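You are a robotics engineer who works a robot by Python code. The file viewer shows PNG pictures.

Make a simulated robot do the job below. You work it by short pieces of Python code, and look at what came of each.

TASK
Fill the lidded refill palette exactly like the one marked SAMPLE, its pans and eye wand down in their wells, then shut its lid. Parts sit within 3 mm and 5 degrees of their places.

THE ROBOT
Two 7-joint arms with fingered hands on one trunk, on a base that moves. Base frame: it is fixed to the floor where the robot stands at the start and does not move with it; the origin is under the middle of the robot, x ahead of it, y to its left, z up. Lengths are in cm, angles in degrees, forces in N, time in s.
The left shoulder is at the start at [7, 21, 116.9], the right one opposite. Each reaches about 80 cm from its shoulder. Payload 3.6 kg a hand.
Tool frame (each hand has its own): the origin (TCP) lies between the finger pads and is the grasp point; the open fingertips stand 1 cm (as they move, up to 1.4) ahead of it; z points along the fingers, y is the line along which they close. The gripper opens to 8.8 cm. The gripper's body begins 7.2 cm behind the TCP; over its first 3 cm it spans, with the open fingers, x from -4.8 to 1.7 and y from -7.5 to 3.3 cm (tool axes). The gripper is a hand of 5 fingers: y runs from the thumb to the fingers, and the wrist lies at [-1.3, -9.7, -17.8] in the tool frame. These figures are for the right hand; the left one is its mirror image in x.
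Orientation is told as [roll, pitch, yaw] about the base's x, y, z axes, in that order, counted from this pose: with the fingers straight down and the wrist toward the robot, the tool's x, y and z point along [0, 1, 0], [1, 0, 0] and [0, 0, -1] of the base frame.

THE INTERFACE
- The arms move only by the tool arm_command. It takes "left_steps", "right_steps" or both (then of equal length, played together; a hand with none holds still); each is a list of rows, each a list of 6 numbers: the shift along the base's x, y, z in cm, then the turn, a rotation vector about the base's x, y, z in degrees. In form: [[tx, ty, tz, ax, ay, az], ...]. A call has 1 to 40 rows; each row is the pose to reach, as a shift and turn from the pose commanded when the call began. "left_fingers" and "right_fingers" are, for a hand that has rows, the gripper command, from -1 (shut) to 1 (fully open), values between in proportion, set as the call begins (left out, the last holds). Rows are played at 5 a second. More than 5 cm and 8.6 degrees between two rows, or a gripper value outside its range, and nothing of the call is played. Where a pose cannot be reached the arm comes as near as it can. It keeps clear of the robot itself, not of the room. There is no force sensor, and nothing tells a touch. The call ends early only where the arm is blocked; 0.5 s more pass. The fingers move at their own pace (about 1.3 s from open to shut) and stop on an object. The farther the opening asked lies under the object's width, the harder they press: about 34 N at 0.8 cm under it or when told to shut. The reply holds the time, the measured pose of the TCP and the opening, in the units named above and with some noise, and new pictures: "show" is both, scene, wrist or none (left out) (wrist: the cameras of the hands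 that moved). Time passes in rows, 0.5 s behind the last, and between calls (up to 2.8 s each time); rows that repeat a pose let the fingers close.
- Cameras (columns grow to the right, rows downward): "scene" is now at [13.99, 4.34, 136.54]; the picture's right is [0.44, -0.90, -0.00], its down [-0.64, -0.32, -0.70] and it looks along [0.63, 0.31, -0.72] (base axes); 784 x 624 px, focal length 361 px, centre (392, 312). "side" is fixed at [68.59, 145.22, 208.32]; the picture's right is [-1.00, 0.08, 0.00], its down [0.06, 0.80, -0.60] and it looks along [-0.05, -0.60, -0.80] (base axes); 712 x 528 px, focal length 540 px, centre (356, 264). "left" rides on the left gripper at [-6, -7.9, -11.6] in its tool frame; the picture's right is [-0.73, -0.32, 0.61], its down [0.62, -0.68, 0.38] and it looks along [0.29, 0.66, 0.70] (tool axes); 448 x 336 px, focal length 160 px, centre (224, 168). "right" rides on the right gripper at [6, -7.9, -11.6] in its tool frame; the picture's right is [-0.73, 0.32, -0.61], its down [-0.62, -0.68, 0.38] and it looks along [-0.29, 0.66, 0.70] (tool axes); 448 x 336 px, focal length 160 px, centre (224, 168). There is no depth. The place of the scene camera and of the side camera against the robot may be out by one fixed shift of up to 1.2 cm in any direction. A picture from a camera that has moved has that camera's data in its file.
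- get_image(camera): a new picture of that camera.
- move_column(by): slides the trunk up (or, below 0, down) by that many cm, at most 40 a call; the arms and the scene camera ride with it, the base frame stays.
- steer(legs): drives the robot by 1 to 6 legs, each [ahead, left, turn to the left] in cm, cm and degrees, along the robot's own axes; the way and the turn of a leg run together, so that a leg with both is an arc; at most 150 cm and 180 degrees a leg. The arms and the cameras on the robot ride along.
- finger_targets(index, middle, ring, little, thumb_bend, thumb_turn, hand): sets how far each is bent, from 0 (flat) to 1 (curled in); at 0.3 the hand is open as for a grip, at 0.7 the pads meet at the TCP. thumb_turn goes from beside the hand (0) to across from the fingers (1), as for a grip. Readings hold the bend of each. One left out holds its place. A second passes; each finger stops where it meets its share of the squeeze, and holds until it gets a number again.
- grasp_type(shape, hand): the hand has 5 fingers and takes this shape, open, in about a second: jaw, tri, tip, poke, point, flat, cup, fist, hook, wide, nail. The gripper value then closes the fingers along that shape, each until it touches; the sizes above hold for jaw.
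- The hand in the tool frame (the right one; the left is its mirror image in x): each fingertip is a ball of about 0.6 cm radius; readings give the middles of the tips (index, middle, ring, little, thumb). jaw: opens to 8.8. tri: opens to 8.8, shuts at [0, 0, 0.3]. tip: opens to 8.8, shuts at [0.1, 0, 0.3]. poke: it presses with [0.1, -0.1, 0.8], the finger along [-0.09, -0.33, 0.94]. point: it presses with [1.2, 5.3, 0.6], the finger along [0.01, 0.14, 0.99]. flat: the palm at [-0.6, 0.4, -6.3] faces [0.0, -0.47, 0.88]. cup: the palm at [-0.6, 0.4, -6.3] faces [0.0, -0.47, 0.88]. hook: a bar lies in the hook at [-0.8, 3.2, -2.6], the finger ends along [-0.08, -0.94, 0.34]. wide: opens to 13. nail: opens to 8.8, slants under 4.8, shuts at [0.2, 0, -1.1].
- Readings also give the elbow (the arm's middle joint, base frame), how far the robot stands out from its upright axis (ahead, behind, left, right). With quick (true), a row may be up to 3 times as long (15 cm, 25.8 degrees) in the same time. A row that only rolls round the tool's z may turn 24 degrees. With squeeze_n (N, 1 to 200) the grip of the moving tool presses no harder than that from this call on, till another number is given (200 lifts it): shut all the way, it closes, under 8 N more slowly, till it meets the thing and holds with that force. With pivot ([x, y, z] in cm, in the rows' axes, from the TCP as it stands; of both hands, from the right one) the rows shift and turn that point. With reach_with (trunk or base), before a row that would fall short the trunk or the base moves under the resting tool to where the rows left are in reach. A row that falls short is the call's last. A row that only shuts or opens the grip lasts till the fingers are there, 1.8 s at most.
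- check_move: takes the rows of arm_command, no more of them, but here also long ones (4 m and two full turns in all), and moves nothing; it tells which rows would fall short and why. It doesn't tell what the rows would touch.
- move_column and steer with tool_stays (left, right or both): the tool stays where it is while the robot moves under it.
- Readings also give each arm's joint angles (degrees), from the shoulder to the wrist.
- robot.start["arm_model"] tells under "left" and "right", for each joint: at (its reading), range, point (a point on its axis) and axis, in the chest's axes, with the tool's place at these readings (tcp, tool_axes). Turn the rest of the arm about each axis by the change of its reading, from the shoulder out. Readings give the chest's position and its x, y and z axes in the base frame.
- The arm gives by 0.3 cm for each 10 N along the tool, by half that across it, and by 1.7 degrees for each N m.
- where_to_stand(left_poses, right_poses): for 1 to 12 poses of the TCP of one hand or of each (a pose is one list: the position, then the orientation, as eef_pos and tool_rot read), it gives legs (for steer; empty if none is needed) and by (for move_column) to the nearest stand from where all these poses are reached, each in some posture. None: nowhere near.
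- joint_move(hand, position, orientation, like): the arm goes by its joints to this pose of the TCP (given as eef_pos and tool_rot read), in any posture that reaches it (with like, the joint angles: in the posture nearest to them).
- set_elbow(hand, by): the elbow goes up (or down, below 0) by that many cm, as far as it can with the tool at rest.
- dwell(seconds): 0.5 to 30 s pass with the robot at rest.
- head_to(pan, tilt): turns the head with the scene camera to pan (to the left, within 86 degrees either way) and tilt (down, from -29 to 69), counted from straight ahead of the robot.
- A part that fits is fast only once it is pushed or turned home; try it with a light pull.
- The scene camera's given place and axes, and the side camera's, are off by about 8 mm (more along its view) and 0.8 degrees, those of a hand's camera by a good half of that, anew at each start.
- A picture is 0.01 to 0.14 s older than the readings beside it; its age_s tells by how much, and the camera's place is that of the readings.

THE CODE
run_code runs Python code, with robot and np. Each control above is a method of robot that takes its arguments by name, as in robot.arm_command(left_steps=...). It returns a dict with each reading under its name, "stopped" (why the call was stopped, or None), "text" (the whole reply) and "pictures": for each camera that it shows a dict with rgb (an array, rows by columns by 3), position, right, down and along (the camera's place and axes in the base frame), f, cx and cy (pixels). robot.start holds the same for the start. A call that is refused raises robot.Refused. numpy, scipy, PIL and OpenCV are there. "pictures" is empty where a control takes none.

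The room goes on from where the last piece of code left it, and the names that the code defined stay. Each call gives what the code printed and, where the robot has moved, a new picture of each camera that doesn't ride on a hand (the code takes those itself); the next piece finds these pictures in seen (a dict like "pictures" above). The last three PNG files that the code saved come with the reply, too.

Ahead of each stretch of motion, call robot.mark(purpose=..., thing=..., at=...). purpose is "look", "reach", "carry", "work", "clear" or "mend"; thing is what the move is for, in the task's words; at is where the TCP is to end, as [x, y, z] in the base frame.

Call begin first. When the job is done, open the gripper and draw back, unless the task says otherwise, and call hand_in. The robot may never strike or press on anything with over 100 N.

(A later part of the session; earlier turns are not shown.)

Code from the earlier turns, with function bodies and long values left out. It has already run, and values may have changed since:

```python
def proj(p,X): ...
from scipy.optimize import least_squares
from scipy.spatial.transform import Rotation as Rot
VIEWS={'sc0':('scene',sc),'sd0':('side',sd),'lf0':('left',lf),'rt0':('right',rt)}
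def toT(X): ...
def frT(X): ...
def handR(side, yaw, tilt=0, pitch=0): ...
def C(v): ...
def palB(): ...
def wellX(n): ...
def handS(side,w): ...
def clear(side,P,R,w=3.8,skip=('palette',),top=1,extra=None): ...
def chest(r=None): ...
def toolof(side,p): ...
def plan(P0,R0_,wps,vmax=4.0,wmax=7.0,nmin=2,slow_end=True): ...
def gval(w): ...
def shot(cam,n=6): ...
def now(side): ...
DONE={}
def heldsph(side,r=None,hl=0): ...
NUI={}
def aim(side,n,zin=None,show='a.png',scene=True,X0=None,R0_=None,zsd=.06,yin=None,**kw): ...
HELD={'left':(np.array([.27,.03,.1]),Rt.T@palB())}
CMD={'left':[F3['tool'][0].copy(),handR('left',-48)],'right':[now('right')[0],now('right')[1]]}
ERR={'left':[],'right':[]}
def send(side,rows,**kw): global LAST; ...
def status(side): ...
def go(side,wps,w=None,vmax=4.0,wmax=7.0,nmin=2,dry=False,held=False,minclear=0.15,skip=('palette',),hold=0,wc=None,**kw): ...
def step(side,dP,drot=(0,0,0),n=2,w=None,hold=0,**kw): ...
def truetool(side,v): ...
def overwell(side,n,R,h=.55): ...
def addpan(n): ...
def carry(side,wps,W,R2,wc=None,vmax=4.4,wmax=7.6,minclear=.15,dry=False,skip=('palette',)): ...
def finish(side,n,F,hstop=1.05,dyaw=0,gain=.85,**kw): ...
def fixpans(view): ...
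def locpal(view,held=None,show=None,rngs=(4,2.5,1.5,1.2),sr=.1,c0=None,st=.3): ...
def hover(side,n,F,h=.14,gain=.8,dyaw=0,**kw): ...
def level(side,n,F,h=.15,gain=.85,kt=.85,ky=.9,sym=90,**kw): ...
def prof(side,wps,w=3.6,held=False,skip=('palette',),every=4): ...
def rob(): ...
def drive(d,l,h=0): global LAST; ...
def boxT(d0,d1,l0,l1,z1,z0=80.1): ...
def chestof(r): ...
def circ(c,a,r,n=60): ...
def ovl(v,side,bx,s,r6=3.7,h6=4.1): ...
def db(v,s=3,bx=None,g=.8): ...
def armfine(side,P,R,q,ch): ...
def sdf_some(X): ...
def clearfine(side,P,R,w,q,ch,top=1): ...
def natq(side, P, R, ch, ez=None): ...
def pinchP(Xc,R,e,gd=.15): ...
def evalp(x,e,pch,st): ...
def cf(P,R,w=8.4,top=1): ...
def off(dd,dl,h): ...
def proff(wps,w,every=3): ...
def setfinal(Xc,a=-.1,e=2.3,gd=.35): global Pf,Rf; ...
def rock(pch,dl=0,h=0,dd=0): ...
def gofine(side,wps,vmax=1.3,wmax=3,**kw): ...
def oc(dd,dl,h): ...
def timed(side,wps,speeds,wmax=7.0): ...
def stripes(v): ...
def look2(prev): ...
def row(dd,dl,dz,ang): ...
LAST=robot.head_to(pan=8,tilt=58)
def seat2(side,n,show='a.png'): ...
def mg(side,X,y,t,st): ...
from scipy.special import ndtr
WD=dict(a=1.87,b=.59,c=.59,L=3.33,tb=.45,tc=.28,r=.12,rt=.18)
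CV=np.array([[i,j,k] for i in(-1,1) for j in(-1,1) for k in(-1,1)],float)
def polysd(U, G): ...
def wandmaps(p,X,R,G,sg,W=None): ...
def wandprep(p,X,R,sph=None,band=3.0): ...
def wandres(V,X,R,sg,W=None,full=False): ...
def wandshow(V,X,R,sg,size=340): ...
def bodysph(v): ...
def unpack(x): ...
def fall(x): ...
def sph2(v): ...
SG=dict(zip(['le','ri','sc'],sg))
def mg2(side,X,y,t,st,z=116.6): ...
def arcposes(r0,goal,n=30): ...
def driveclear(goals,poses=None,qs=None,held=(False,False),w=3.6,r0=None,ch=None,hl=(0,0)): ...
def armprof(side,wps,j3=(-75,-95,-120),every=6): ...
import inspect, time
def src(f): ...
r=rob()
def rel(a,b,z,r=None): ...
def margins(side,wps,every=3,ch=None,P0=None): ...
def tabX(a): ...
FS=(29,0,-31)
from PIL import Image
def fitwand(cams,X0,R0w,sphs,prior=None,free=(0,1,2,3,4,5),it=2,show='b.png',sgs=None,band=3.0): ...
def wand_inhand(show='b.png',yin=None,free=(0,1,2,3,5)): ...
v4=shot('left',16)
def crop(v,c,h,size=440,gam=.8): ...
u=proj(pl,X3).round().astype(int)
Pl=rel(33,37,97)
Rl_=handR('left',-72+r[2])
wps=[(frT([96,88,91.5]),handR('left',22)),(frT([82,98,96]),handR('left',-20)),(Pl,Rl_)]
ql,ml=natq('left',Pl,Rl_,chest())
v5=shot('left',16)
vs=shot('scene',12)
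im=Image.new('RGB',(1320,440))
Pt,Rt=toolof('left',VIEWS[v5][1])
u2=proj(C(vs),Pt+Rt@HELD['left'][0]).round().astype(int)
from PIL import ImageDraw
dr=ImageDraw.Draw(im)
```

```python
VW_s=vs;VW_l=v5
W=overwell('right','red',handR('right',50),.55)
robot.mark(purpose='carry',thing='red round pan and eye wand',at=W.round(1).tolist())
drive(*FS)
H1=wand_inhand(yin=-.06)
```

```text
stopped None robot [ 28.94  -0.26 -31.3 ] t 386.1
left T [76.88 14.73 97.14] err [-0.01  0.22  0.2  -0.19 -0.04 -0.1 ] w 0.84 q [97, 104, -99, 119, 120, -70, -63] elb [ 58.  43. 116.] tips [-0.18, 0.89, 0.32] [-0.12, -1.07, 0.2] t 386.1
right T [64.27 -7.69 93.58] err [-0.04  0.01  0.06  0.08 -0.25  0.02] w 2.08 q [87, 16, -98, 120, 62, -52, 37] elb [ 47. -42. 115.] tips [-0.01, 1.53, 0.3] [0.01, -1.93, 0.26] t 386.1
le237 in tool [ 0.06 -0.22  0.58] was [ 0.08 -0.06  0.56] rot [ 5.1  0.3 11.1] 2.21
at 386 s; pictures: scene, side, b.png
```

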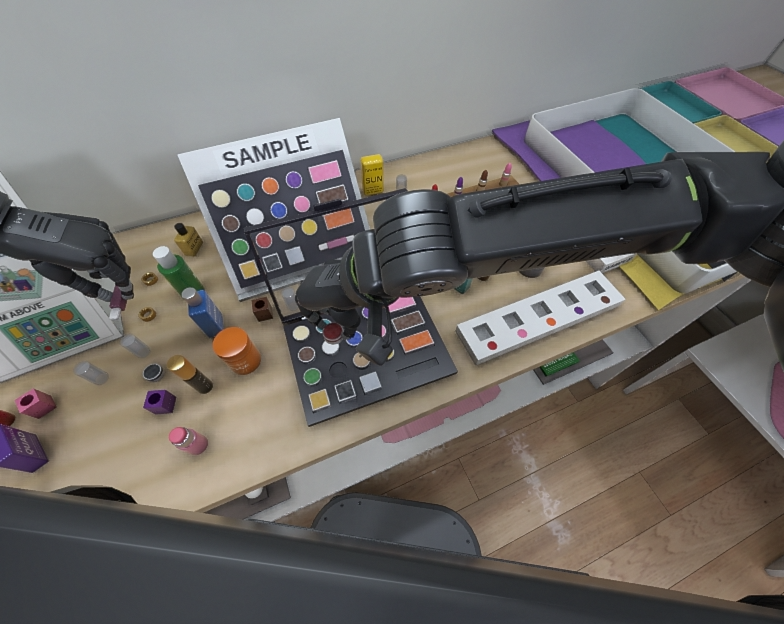

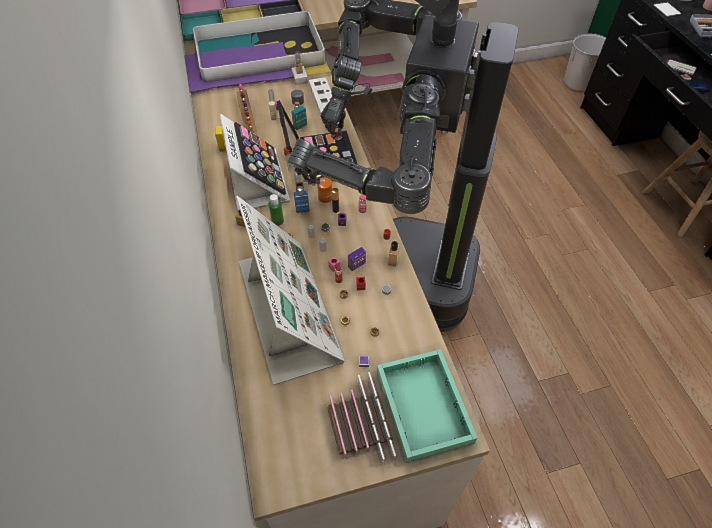

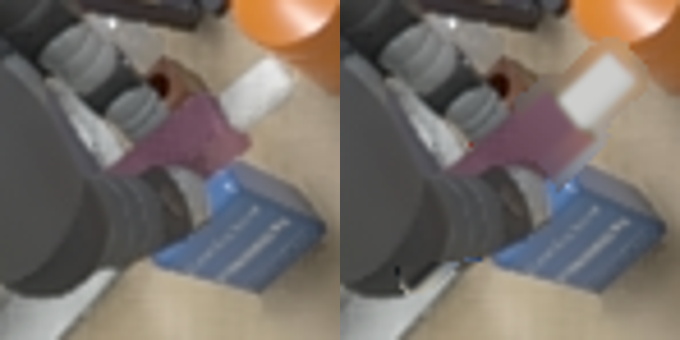

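```python
hs=heldsph('right');v=shot('right',8);pl,c,ne,e=locpal(v,hs);print(v,c.round(2),ne,e)
vs=shot('scene',8);ps,cs,ne,e=locpal(vs,hs);print(vs,cs.round(2),ne,e)
NUI[v]=c;Pt,Rt=truetool('right',v);print('tool-cmd',toT(Pt-CMD['right'][0]).round(2))
for y in(40,44,47,50,53,56):
    R2=handR('right',y);W=overwell('right','red',R2,-.25)
    print(y,toT(W).round(2),clear('right',W,R2,2.3,top=3),clear('right',W,R2,3.3,top=2))
Image.fromarray(np.clip(pl['rgb'],0,255).astype(np.uint8)).resize((896,672),Image.BICUBIC).save('a.png')
```

```text
ri238 [ 0.04 -0.02 -0.04 -0.01 -0.03 -0.03] 8216 0.1690772495539591
sc239 [-0.21 -0.04 -0.04  0.05 -0.05  0.  ] 15302 0.08015544096732989
tool-cmd [ 0.07 -0.03 -0.06]
40 [64.68 -7.01 82.07] [(0.8, 'w_white', 'index'), (0.81, 'w_tan', 'thumb'), (0.82, 'w_charsq', 'thumb')] [(0.52, 'w_charsq', 'thumb'), (0.65, 'w_white', 'index')]
44 [64.69 -7.   82.07] [(0.71, 'w_tan', 'thumb'), (0.91, 'w_white', 'index'), (0.92, 'w_charsq', 'thumb')] [(0.54, 'w_tan', 'thumb'), (0.66, 'w_charsq', 'thumb')]
47 [64.69 -6.99 82.07] [(0.63, 'w_tan', 'thumb'), (1.0, 'w_charsq', 'thumb'), (1.0, 'w_white', 'index')] [(0.43, 'w_tan', 'thumb'), (0.77, 'w_charsq', 'thumb')]
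50 [64.7  -6.98 82.07] [(0.56, 'w_tan', 'thumb'), (0.99, 'w_green', 'index'), (1.08, 'w_charsq', 'thumb')] [(0.33, 'w_tan', 'thumb'), (0.81, 'w_green', 'index')]
53 [64.7  -6.97 82.07] [(0.5, 'w_tan', 'thumb'), (0.9, 'w_green', 'index'), (1.17, 'w_charsq', 'thumb')] [(0.23, 'w_tan', 'thumb'), (0.69, 'w_green', 'index')]
56 [64.71 -6.96 82.07] [(0.44, 'w_tan', 'thumb'), (0.81, 'w_green', 'index'), (1.25, 'w_charsq', 'thumb')] [(0.13, 'w_tan', 'thumb'), (0.58, 'w_green', 'index')]
at 386 s; pictures: a.png
```

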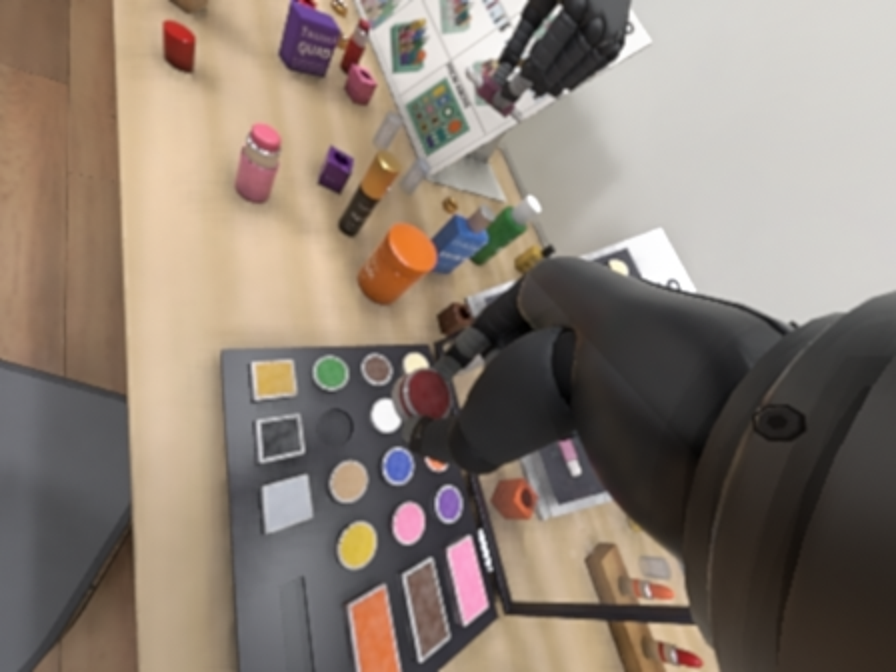

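```python
R2=handR('right',44);W=overwell('right','red',R2,.5)-(Pt-CMD['right'][0])*.7
carry('right',[],W,R2)
F=aim('right','red',tiltsd=3,scene=True)
```

```text
rows 9 clear ((0.83, 'w_tan', 'thumb'), '50/51') 
right T [64.53 -7.05 82.89] err [-0.1  -0.07  0.02 -0.11  0.07  0.05] w 2.08 q [74, 14, -106, 112, 45, -47, 38] elb [ 46. -41. 108.] tips [-0.01, 1.53, 0.3] [0.01, -1.93, 0.26] t 388.3
ri240 c[ 0.11  0.08 -0.05  0.01  0.01  0.01] n5120 e0.09 | sc241 c[-0.15 -0.01  0.02] n13183 e0.10
 bottom-well [-0.15 -0.05  0.49] normal [0.023 0.02  1.   ] yaw 18.9 in hand [ 0.23 -0.04  0.12] was [ 0.23 -0.06  0.11] g [-0.18 -0.19] [40, 17, 38, 18] rms 0.09 tool rel well [ 0.07 -0.15  1.82]
at 388 s; pictures: scene, side, a.png
```

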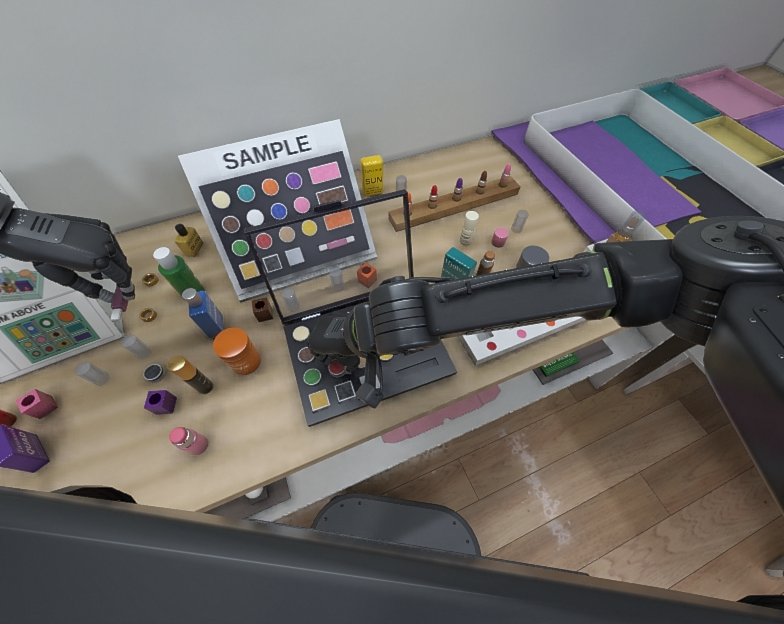

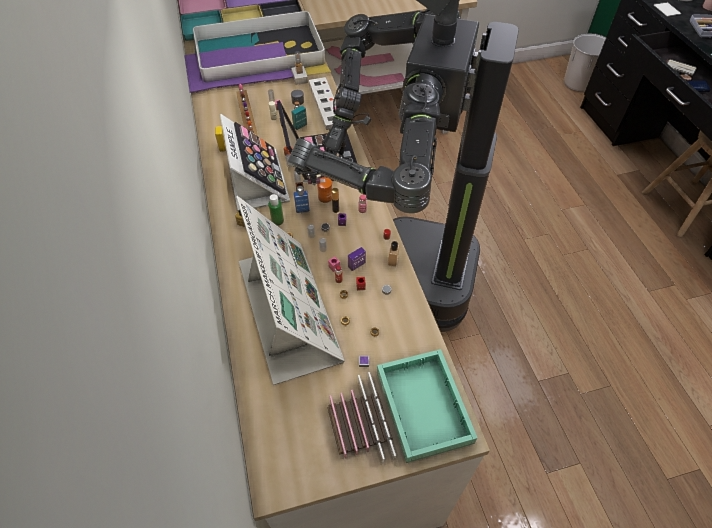

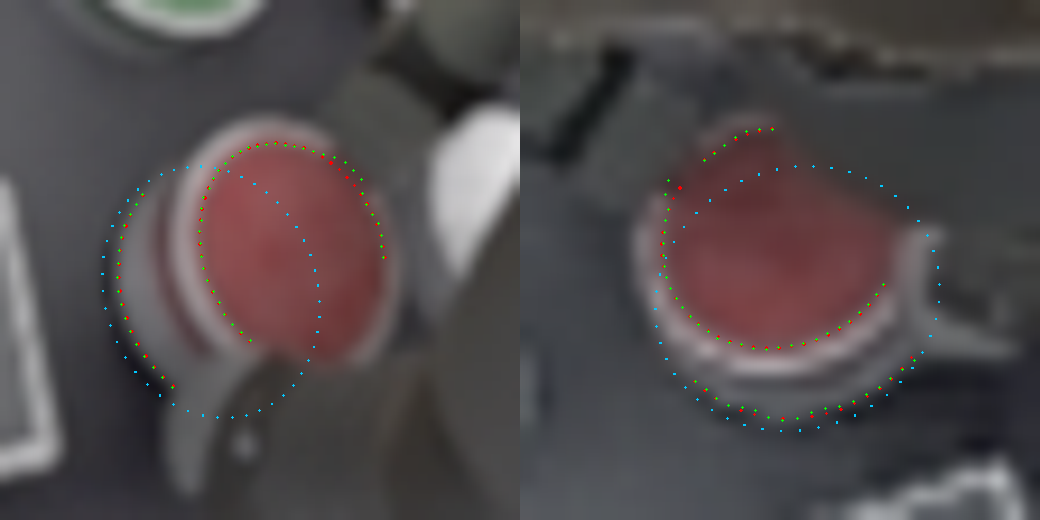

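```python
HELD['right']=F['hand']
F=level('right','red',F,h=.13,sym=0,kt=.6,scene=True)
```

```text
rot [ 0.7 -0.8  0. ] shift [ 0.11  0.02 -0.36]
right T [64.67 -7.06 82.51] err [-0.07 -0.1   0.    0.03  0.1   0.11] w 2.08 q [73, 14, -106, 112, 44, -46, 38] elb [ 47. -41. 107.] tips [-0.01, 1.53, 0.3] [0.01, -1.93, 0.26] t 389.1
ri242 c[ 0.07  0.1  -0.05 -0.    0.01 -0.01] n6109 e0.08 | sc243 c[-0.16 -0.01  0.02] n13173 e0.08
 bottom-well [-0.    0.02  0.11] normal [0.015 0.01  1.   ] yaw 19.0 in hand [ 0.22 -0.03  0.14] was [ 0.23 -0.04  0.12] g [-0.18 -0.18] [42, 17, 40, 16] rms 0.07 tool rel well [ 0.19 -0.09  1.45]
at 389 s; pictures: scene, side, a.png
```

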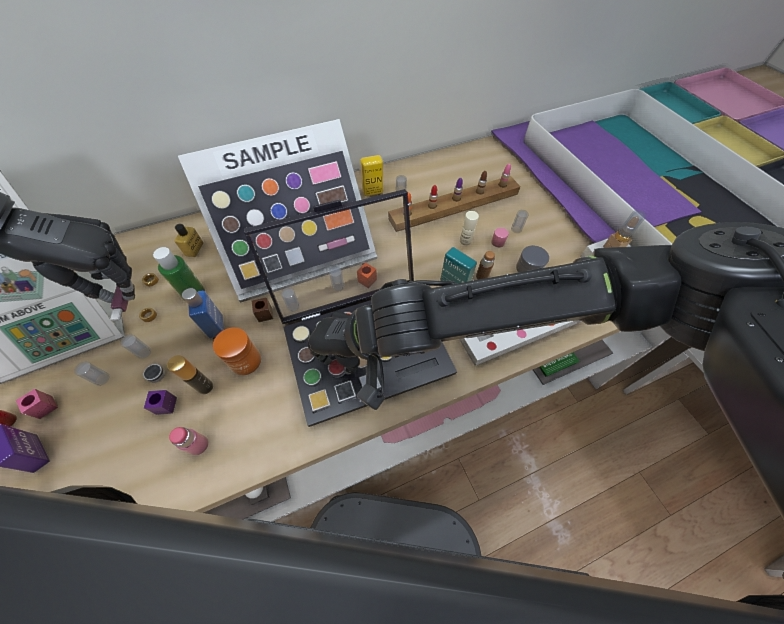

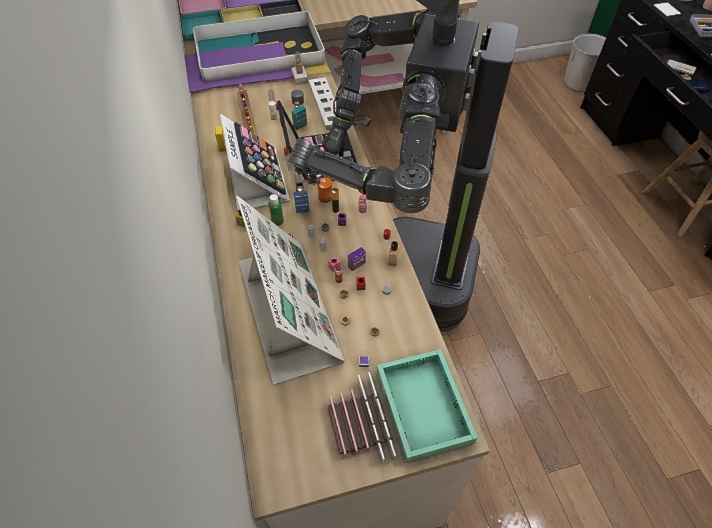

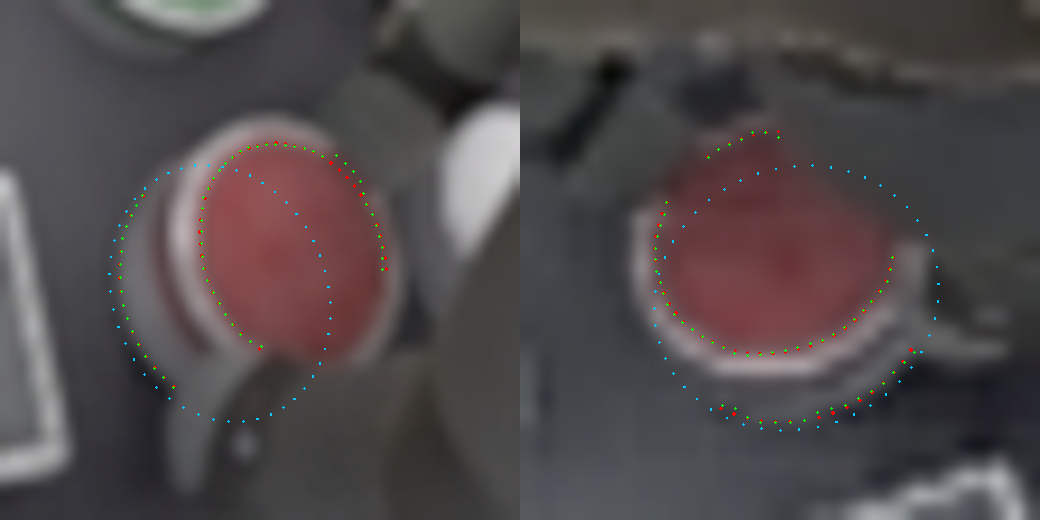

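```python
F=finish('right','red',F,hstop=1.10,scene=True)
```

```text
right T [64.8  -7.02 82.2 ] err [ 0.05 -0.04  0.04  0.01  0.04  0.11] w 2.09 q [73, 14, -106, 111, 44, -45, 38] elb [ 46. -40. 107.] tips [-0.01, 1.53, 0.3] [0.01, -1.93, 0.26] t 390.0
ri244 c[ 0.15  0.01 -0.    0.    0.02 -0.01] n7109 e0.07 | sc245 c[-0.17 -0.02  0.02] n13174 e0.09
 bottom-well [ 0.09 -0.03 -0.16] normal [-0.002 -0.004  1.   ] yaw 19.0 in hand [ 0.23 -0.03  0.14] was [ 0.22 -0.03  0.14] g [-0.19 -0.19] [39, 40] rms 0.08 tool rel well [ 0.28 -0.17  1.19]
at 390 s; pictures: scene, side, a.png
```

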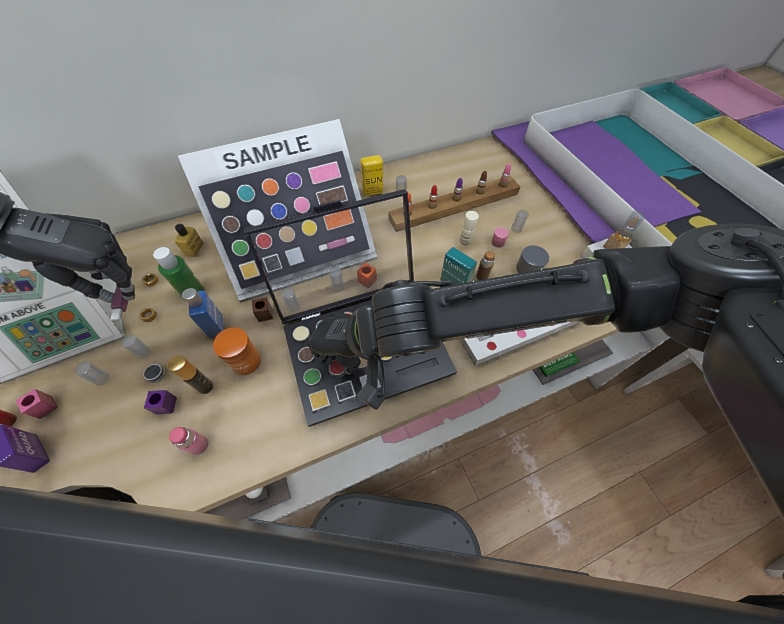

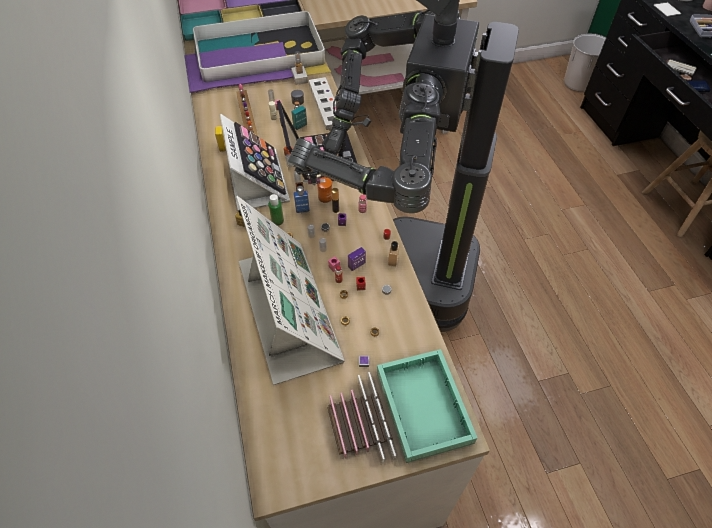

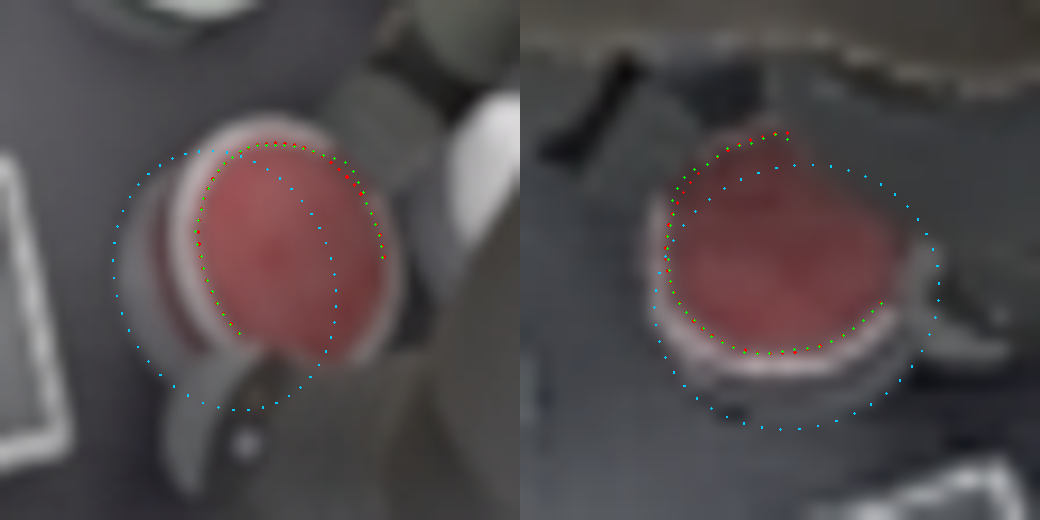

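```python
robot.mark(purpose='clear',thing='red round pan',at=CMD['right'][0].round(1).tolist())
d=palB()@[-.04,0,-.03]
send('right',[[d[0],d[1],d[2],0,0,0]]*3,right_fingers=gval(3.2));status('right')
o=seat2('right',['red','tan','white','green'])
```

```text
right T [64.69 -7.15 82.02] err [-0.02 -0.17 -0.11  0.06  0.1   0.09] w 3.33 q [73, 14, -106, 111, 44, -45, 38] elb [ 46. -40. 107.] tips [0.0, 2.08, 0.4] [0.09, -2.42, 0.21] t 392.0
red top-well [0.08 0.02 0.81] normal [0.026 0.012 1.   ] [-0.19 -0.2 ] [50, 49] 0.06
tan top-well [ 0.29 -0.01  0.51] normal [-0.017 -0.018  1.   ] [-0.15 -0.16] [31, 1] 0.08
white top-well [ 0.02 -0.02  0.86] normal [ 0. -0.  1.] [-0.02 -0.02] [1, 0] 0.0
green top-well [-0.02  0.04  0.84] normal [0.025 0.017 1.   ] [-0.22 -0.21] [60, 60] 0.06
at 392 s; pictures: scene, side, a.png
```

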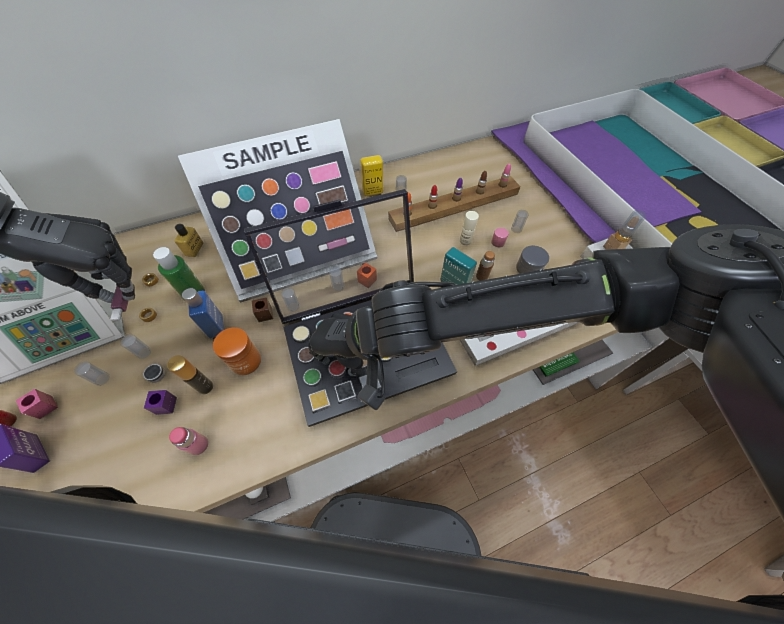

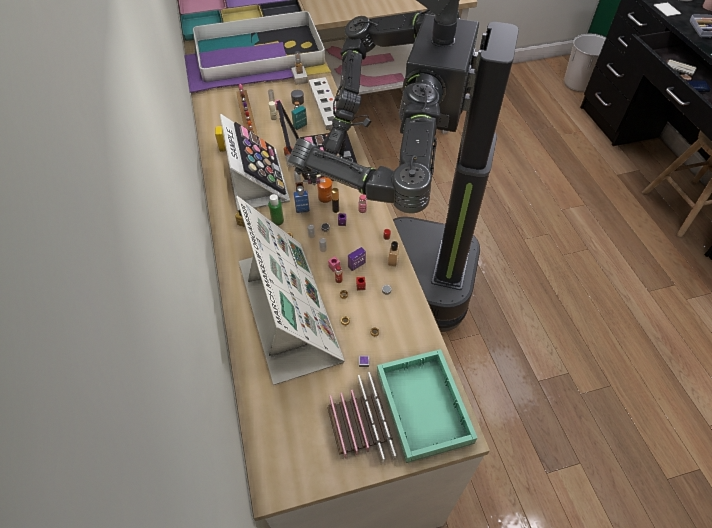

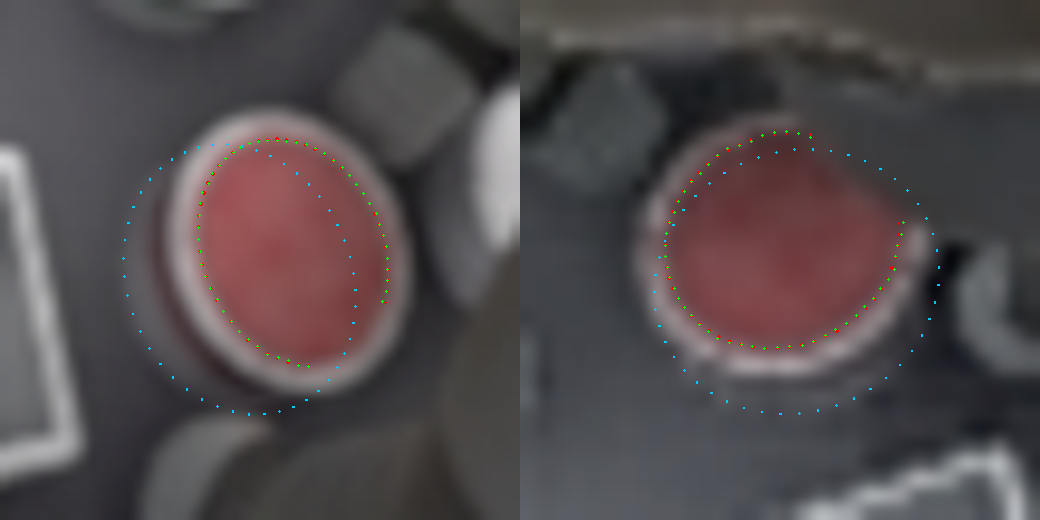

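```python
DONE['red']=o['red']['X'];addpan('red')
Pc,Rc=CMD['right'];Ppk=frT([60,-41,97]);Rpk=handR('right',62)
wr=[(Pc+[0,0,4.5],Rc),(frT([61,-18,92]),handR('right',50)),(Ppk,Rpk)]
prof('right',wr,3.3);armprof('right',wr);print(margins('right',wr))
Rs_=handR('left',177.1);Ws=wellX('wand')+[0,0,.5+.45]-Rs_@HELD['left'][0];print(toT(Ws))
wl=[(frT([68,1,97.5]),handR('left',-130)),(frT([61,-14,93]),handR('left',-170)),(Ws+[0,0,4],Rs_),(Ws,Rs_)]
prof('left',wl,2.0,True);armprof('left',wl,every=4);print(margins('left',wl))
print(clear('left',Ws-[0,0,.7],Rs_,2.4,top=4))
```

```text
0.2:w_red/thu 2.5:w_red/thu 4.6:w_tan/thu 6.0:w_tan/ind 7.4:w_yello/ind 8.7:w_yello/ind 9.6:w_roran/ind 9.9:tray/thu 10.5:tray/thu 10.2:tealbox/ind 10.2:tealbox/ind 11.1:tealbox/ind 12.6:tealbox/ind
arm 12.5:tray 15.3:tray 17.7:lidT 19.3:lidR 20.9:lidR 22.1:tealbox 23.9:tealbox 25.9:tray 26.8:tray 26.9:tray
[24, 22, 23, 22, 23, 21, 19, 18, 19, 20, 22, 24, 27, 24, 23, 20, 16, 14]
[ 59.95173514 -18.17763757  82.52415801]
6.6:bluebot/hel 6.7:bluebot/hel 7.2:lidL/cur 7.5:lidL/cur 9.0:lidT/cur 10.1:lidT/fla 10.1:lidT/fla 10.2:lidT/fla 10.1:w_silve/hel 8.8:w_yello/hel 5.8:w_roran/hel 2.6:w_roran/thu 0.8:w_roran/thu
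arm 14.4:march 15.7:march 17.9:march 17.1:lidL 14.7:lidL 12.5:lidT 11.0:lidT 10.3:lidT 9.8:lidT 9.1:lidtab 8.0:lidtab 5.9:lidT 4.1:lidT 3.8:lidT
[14, 13, 14, 15, 14, 13, 13, 14, 14, 14, 13, 12, 11, 9, 6, 5, 6, 6]
[(0.07, 'w_rorange', 'thumb'), (2.28, 'w_yellow', 'thumb'), (3.96, 'w_rbrown', 'thumb'), (4.44, 'lidT', 'wrist')]
at 392 s; pictures: none, as the robot has not moved
```

```python
def both(rl,rr,dl=0,dr=0,dry=False,**kw):
    global LAST
    rl=np.vstack([np.zeros((dl,6)),rl]);rr=np.vstack([np.zeros((dr,6)),rr]);n=max(len(rl),len(rr))
    rl=np.vstack([rl]+[rl[-1:]]*(n-len(rl))).round(3);rr=np.vstack([rr]+[rr[-1:]]*(n-len(rr))).round(3)
    S={}
    dm=[]
    for a,b in zip(rl,rr):
        for s,x in(('left',a),('right',b)):
            H,_=handS(s,3.3);R=Rot.from_rotvec(np.radians(x[3:])).as_matrix()@CMD[s][1];S[s]=np.c_[H[:,:3]@R.T+CMD[s][0]+x[:3],H[:,3]]
        dm.append((np.linalg.norm(S['left'][:,None,:3]-S['right'][None,:,:3],axis=2)-S['left'][:,None,3]-S['right'][None,:,3]).min())
    ck=robot.check_move(left_steps=rl.tolist(),right_steps=rr.tolist());print(n,'rows; hands apart',np.round(dm).astype(int).tolist(),ck['text'][:300])
    if dry: return
    assert ck['text'].startswith('every row is in reach') and min(dm)>5
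    LAST=robot.arm_command(left_steps=rl.tolist(),right_steps=rr.tolist(),**kw)
    for s,x in(('left',rl[-1]),('right',rr[-1])):
        P,R=now(s)
        if LAST['stopped']: CMD[s]=[P,R];print('STOPPED',LAST['stopped'])
        else:
            CMD[s]=[CMD[s][0]+x[:3],Rot.from_rotvec(np.radians(x[3:])).as_matrix()@CMD[s][1]]
            ERR[s].append(np.r_[toT(P-CMD[s][0]),toT(np.degrees(Rot.from_matrix(R@CMD[s][1].T).as_rotvec()))])
        status(s)
Ws=wellX('wand')+[0,0,.65+.45]-Rs_@HELD['left'][0]
rr=plan(*CMD['right'],wr)[0]
rl=plan(*CMD['left'],wl[:2]+[(Ws+[0,0,4],Rs_),(Ws+[0,0,1],Rs_)])[0];rl=np.vstack([rl]+[rl[-1]-[0,0,a,0,0,0] for a in(.45,.75,.92,1.0)])
both(rl,rr,dl=5,dry=True)
robot.mark(purpose='carry',thing='eye wand (right hand draws back meanwhile)',at=Ws.round(1).tolist())
both(rl,rr,dl=5)
hs=heldsph('left',hl=2.4);vL=shot('left',12);pl,c,ne,e=locpal(vL,hs);NUI[vL]=c;print(vL,c.round(2),ne,e)
vS=shot('scene',12);ps,cs,ne,e=locpal(vS,hs,rngs=(2.5,1.5,1.2));NUI[vS]=cs;print(vS,cs.round(2),ne,e)
im=Image.new('RGB',(1200,600));im.paste(crop(vL,proj(pl,wellX('wand')).round().astype(int),50,600),(0,0));im.paste(crop(vS,proj(ps,wellX('wand')).round().astype(int),36,600),(600,0));im.save('a.png')
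```

```text
24 rows; hands apart [20, 19, 21, 24, 27, 30, 30, 30, 29, 29, 29, 28, 27, 24, 21, 19, 17, 15, 14, 14, 14, 14, 14, 14] every row is in reach
left fingertips at the last pose, as now bent (base frame): [[61.4, -6.2, 82.5], [62.6, -6.8, 87.7], [63.0, -8.2, 88.3], [63.2, -9.1, 88.8], [63.4, -5.9, 82.6]]
right fingertips at the last pose, as now bent (base frame): [[67.6, -26.5, 96.6], [67.6, -28.9, 101.9], [68.8, -29.6
24 rows; hands apart [20, 19, 21, 24, 27, 30, 30, 30, 29, 29, 29, 28, 27, 24, 21, 19, 17, 15, 14, 14, 14, 14, 14, 14] every row is in reach
left fingertips at the last pose, as now bent (base frame): [[61.4, -6.2, 82.5], [62.6, -6.8, 87.7], [63.0, -8.2, 88.3], [63.2, -9.1, 88.8], [63.4, -5.9, 82.6]]
right fingertips at the last pose, as now bent (base frame): [[67.6, -26.5, 96.6], [67.6, -28.9, 101.9], [68.8, -29.6
left T [ 59.85 -18.4   82.72] err [-0.1  -0.22  0.04 -0.05 -0.01  0.15] w 0.87 q [78, 22, -104, 96, 115, -67, -88] elb [ 75.   7. 110.] tips [-0.24, 0.91, 0.25] [-0.12, -1.07, 0.2] t 397.9
right T [ 59.98 -40.98  97.2 ] err [-0.02  0.02  0.2   0.04 -0.09 -0.06] w 3.13 q [92, 59, -96, 100, 122, -64, -60] elb [ 27. -52. 117.] tips [-0.02, 2.2, 0.39] [-0.09, -2.3, 0.2] t 397.9
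le248 [-0.14  0.03 -0.07 -0.01 -0.02  0.01] 2099 0.08359508027366155
sc249 [-0.19 -0.01 -0.    0.02 -0.02  0.01] 8164 0.06961550946677515
at 398 s; pictures: scene, side, a.png
```

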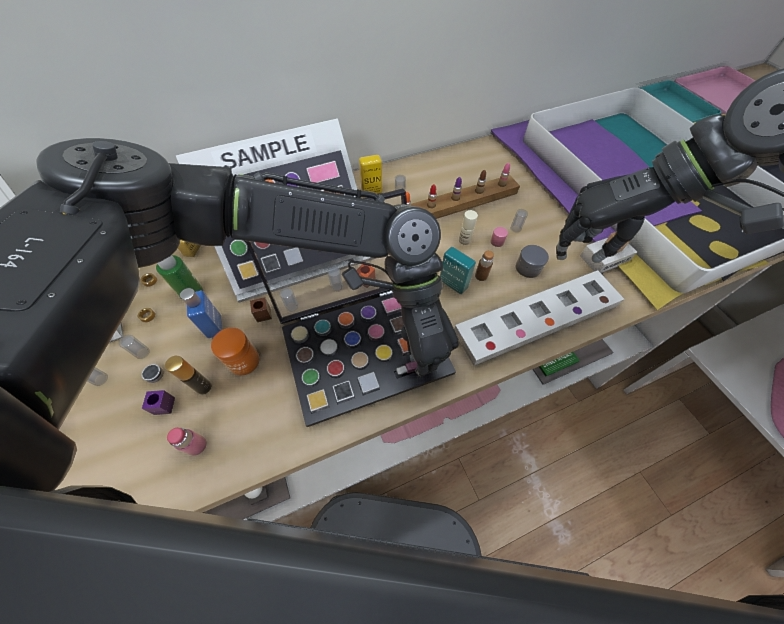

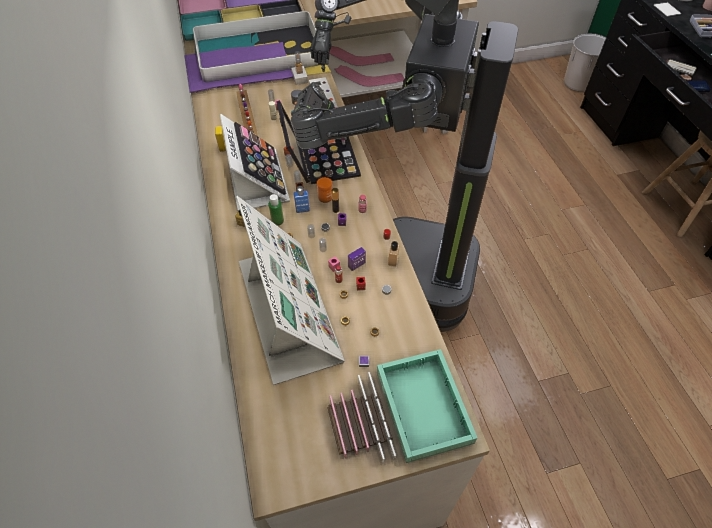

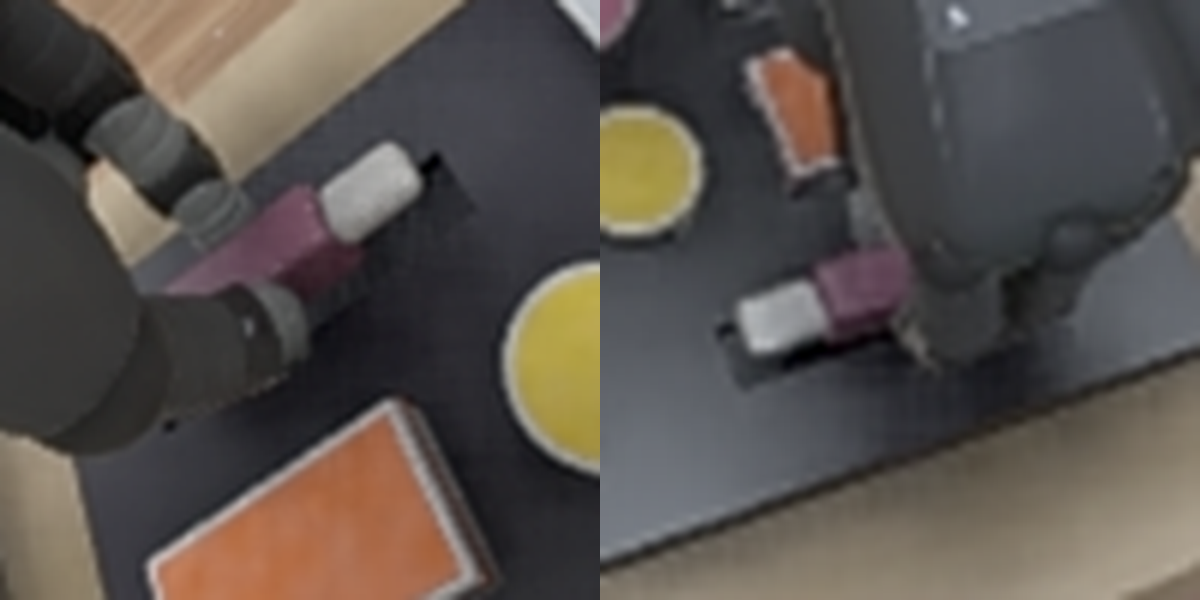

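```python
vR=shot('right',16);pr,cr,ne,e=locpal(vR,hs);NUI[vR]=cr;print(vR,cr.round(2),ne,e)
Pt,Rt=truetool('left',vL);Xh,Rh=HELD['left'];X0=Pt+Rt@Xh;R0w=Rt@Rh
print('prior',((X0-wellX('wand'))@palB()).round(2),(palB().T@R0w).round(3))
def wandedges(X,R,W=None):
    W=W or WD;E=[]
    for cy,h in[(0,(W['b'],W['a'],W['c']))]+[(s*(W['L']+W['a'])/2,(W['tb'],(W['L']-W['a'])/2,W['tc'])) for s in(-1,1)]:
        V=X+(CV*np.array(h)+[0,cy,0])@R.T
        E+=[(V[i],V[j]) for i in range(8) for j in range(i) if np.abs(CV[i]-CV[j]).sum()==2]
    return E
def slotedges(z=0):
    V=[wellX('wand')+palB()@[a*.655,b*3.395,z] for a,b in[(1,1),(1,-1),(-1,-1),(-1,1)]];return[(V[i],V[i-1]) for i in range(4)]
def ov(p,X,h,size,groups,gam=.7):
    u=proj(p,X).round().astype(int);a=255*(np.clip(p['rgb'].astype(float),0,255)/255)**gam
    im=Image.fromarray(a.astype(np.uint8)).crop((u[0]-h,u[1]-h,u[0]+h,u[1]+h)).resize((size,size),Image.LANCZOS);dr=ImageDraw.Draw(im);k=size/(2*h)
    for E,col in groups:
        for a_,b_ in E:
            for t in np.linspace(0,1,max(2,int(np.linalg.norm(a_-b_)*7))):
                q=(proj(p,a_+(b_-a_)*t)-u+h)*k;dr.ellipse([q[0]-.8,q[1]-.8,q[0]+.8,q[1]+.8],fill=col)
    return im,u
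im=Image.new('RGB',(1500,500))
for i,(p_,h) in enumerate([(pl,44),(ps,28),(pr,22)]):
    t,u_=ov(p_,wellX('wand')+[0,0,.7],h,500,[(slotedges(),(0,200,255)),(wandedges(X0,R0w),(0,255,0))]);im.paste(t,(500*i,0));print(u_)
im.save('a.png')
```

```text
ri250 [-0.05  0.09 -0.28 -0.    0.02  0.05] 2142 0.07096370243533848
prior [-0.14 -0.21  1.12] [[-1.    -0.012 -0.001]
 [ 0.012 -1.    -0.003]
 [-0.001 -0.003  1.   ]]
[233 201]
[416 366]
[174 115]
at 398 s; pictures: a.png
```

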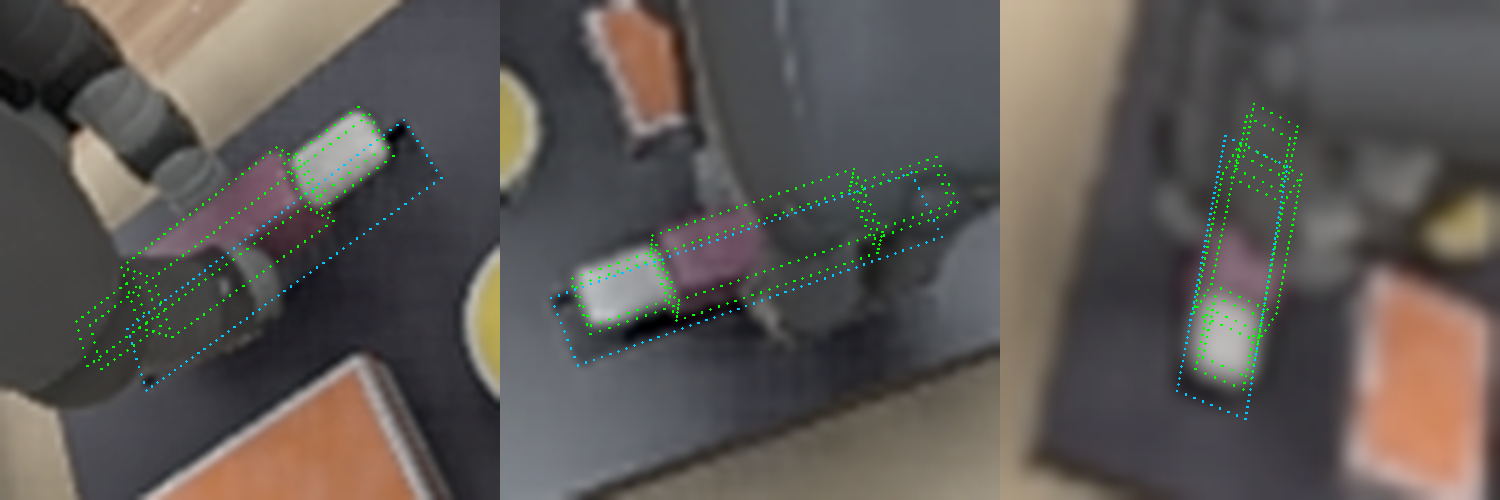

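```python
def wprep(p,X,R,yr,band=3.0):
    V=wandprep(p,X,R,None,band);G=V['G']
    ys=np.linspace(-5,5,201);U=proj(p,X+np.outer(ys,R[:,1]));y=ys[np.linalg.norm(G[:,None]-U[None],axis=2).argmin(1)]
    k=(y>=yr[0])&(y<=yr[1]);t=(y[k]-y[k].mean())/(np.ptp(y[k])/2);G=G[k]
    ax=U[101]-U[100];ax/=np.linalg.norm(ax);sd_=ndtr(((G-U[100])@[-ax[1],ax[0]])/2)
    Bg=np.array([k_*np.exp(-((t-c)/.8)**2) for k_ in(sd_,1-sd_) for c in(-1,0,1)]+[V['Bg'][-1][k]])
    return dict(V,G=G,I=V['I'][k],t=t,Bg=Bg)
def fit3(cams,X,R,yrs,sgs,prior=None,dims=(),it=2,show='b.png',W0=None,shift=None):
    W=dict(W0 or WD)
    for k in range(it):
        Vs=[wprep(p,X,R,yr) for p,yr in zip(cams,yrs)]
        def ps_(x):
            W2=dict(W)
            for i,d in enumerate(dims): W2[d]=W[d]+x[6+i]
            return X+R@x[:3],R@Rot.from_rotvec(np.radians(x[3:6])).as_matrix(),W2
        def f(x):
            a,b,W2=ps_(x);rs=[wandres(V,a,b,s,W2)*.35 for V,s in zip(Vs,sgs)]
            return np.concatenate(rs+([np.array(prior(a,b),float)] if prior else [])+[np.array([(W2[d]-WD[d])/.05 for d in dims])])
        s_=least_squares(f,np.zeros(6+len(dims)),loss='soft_l1',f_scale=2.5,x_scale=np.array([.05]*3+[1]*3+[.03]*len(dims)),max_nfev=20)
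        X,R,W=ps_(s_.x)
    if show:
        im=Image.new('RGB',(400*len(cams),800))
        for i,(V,s) in enumerate(zip(Vs,sgs)):
            p=V['p'];fit=wandres(V,X,R,s,W,full=True)@np.linalg.inv(V['T']).T;a=p['rgb'].astype(float).copy();a[(V['G'][:,1]-.5).astype(int),(V['G'][:,0]-.5).astype(int)]=fit
            h=int(np.ptp(V['G'],axis=0).max()*.7)+3;Xc=X+R[:,1]*np.clip(yrs[i],-3.4,3.4).mean()
            im.paste(ov(p,Xc,h,400,[(slotedges(),(0,200,255))])[0],(400*i,0));im.paste(ov(dict(p,rgb=a),Xc,h,400,[])[0],(400*i,400))
        im.save(show)
    return X,R,W,np.sqrt(np.mean(s_.fun**2))
def wrep(X,R,W=None,tag=''):
    W=W or WD;Rl=palB().T@R;a=Rl[:,1]*np.sign(Rl[1,1]);n=Rl[:,2];o=(X-R[:,2]*W['c']-wellX('wand'))@palB()
    print(tag,'bottom-slot',o.round(2),'yaw',np.degrees(np.arctan2(-a[0],a[1])).round(1),'left end up',np.degrees(np.arcsin(a[2])).round(1),'roll',np.degrees(np.arcsin(n[0])).round(1),{k:round(float(W[k]),2) for k in('a','b','c','L','tb','tc')});return o
print((palB().T@R0w)[:,1])
YR=[(-4.2,-1.0),(-4.2,-.7),(.9,4.2)];SGS=[SG['le'],SG['sc'],SG['ri']]
t0=time.time()
Xa,Ra,Wa,e=fit3([pl,ps,pr],X0,R0w,YR,SGS,show=None);wrep(Xa,Ra,Wa,round(e,2));print((Rt.T@(Xa-Pt)).round(2))
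Xb,Rb,Wb,e=fit3([pl,ps,pr],Xa,Ra,YR,SGS,dims=('a','b','c','L','tb','tc'));wrep(Xb,Rb,Wb,round(e,2));print((Rt.T@(Xb-Pt)).round(2),time.time()-t0)
```

```text
[-0.01242589 -0.99991776 -0.00317324]
1.72 bottom-slot [-0.12 -0.09  0.76] yaw -2.0 left end up 1.3 roll -1.0 {'a': 1.85, 'b': 0.62, 'c': 0.44, 'L': 3.34, 'tb': 0.45, 'tc': 0.18}
[-0.03 -0.07  0.47]
1.5 bottom-slot [-0.13 -0.16  0.72] yaw -2.1 left end up -0.0 roll -1.4 {'a': 1.89, 'b': 0.6, 'c': 0.49, 'L': 3.42, 'tb': 0.49, 'tc': 0.21}
[ 0.03 -0.06  0.46] 8.923905611038208
at 398 s; pictures: b.png
```

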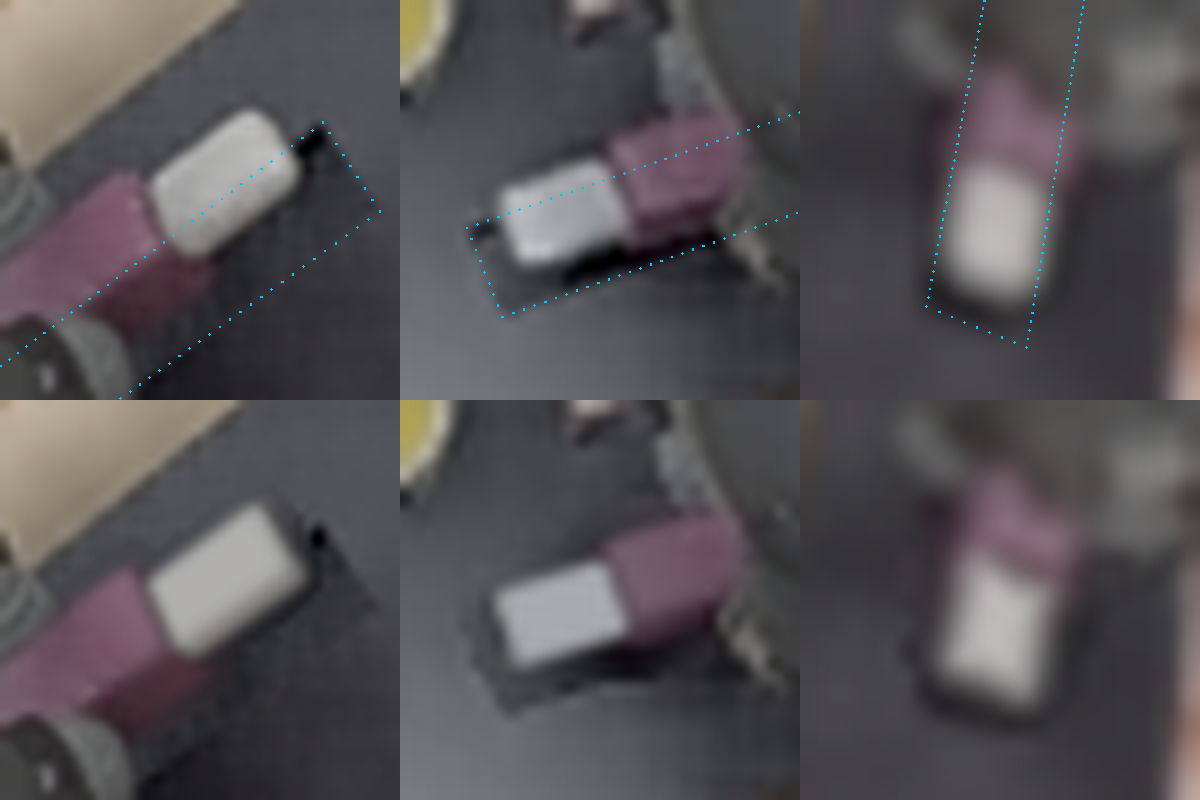

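```python
WD2=dict(WD,a=1.88,b=.6,c=.49,L=3.38,tb=.48,tc=.2);WD0=dict(WD);WD.update(WD2)
HELD['left']=(Rt.T@(Xb-Pt),Rt.T@Rb)
def waim(show='b.png',dims=(),right=True):
    global vL,vS,vR,pl,ps,pr,Pt,Rt
    hs=heldsph('left',hl=2.4);vL=shot('left',12);pl,c,ne,e=locpal(vL,hs);NUI[vL]=c;msg=f'{vL} {c[:3].round(2)} {e:.2f}'
    vS=shot('scene',12);ps,c,ne,e=locpal(vS,hs,rngs=(2.5,1.5,1.2));NUI[vS]=c;msg+=f' {vS} {c[:3].round(2)} {e:.2f}'
    vR=shot('right',16);pr,c,ne,e=locpal(vR,hs);NUI[vR]=c;msg+=f' {vR} {c[:3].round(2)} {e:.2f}';print(msg)
    Pt,Rt=truetool('left',vL);Xh,Rh=HELD['left'];wrep(Pt+Rt@Xh,Rt@Rh,tag='by hand')
    X,R,W,e=fit3([pl,ps,pr],Pt+Rt@Xh,Rt@Rh,YR,SGS,dims=dims,show=show);o=wrep(X,R,W,round(e,2))
    print('in hand',(Rt.T@(X-Pt)).round(2),'was',Xh.round(2),'rot',np.degrees(Rot.from_matrix(Rh.T@Rt.T@R).as_rotvec()).round(1),'tool rel slot',((Pt-wellX('wand'))@palB()).round(2))
    return X,R,o
step('left',palB()@[.11,.11,-.55],(0,0,1.9),n=2,hold=1)
Xc_,Rc_,oc=waim()
```

```text
left T [ 59.94 -18.27  82.1 ] err [-0.13 -0.2  -0.03  0.   -0.   -0.15] w 0.87 q [77, 23, -104, 96, 114, -66, -88] elb [ 75.   7. 109.] tips [-0.24, 0.91, 0.25] [-0.12, -1.07, 0.2] t 398.8
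le251 [-0.07 -0.04 -0.14] 0.07 sc252 [-0.17  0.01 -0.01] 0.07 ri253 [-0.07  0.02 -0.18] 0.08
by hand bottom-slot [-0.    0.01  0.08] yaw -0.5 left end up 0.0 roll -1.3 {'a': 1.88, 'b': 0.6, 'c': 0.49, 'L': 3.38, 'tb': 0.48, 'tc': 0.2}
1.62 bottom-slot [0.02 0.05 0.06] yaw -0.4 left end up 1.3 roll -2.3 {'a': 1.88, 'b': 0.6, 'c': 0.49, 'L': 3.38, 'tb': 0.48, 'tc': 0.2}
in hand [-0.   -0.07  0.48] was [ 0.03 -0.06  0.46] rot [-1.2  0.9  0.1] tool rel slot [-0.07  0.04  1.03]
at 399 s; pictures: scene, side, b.png
```

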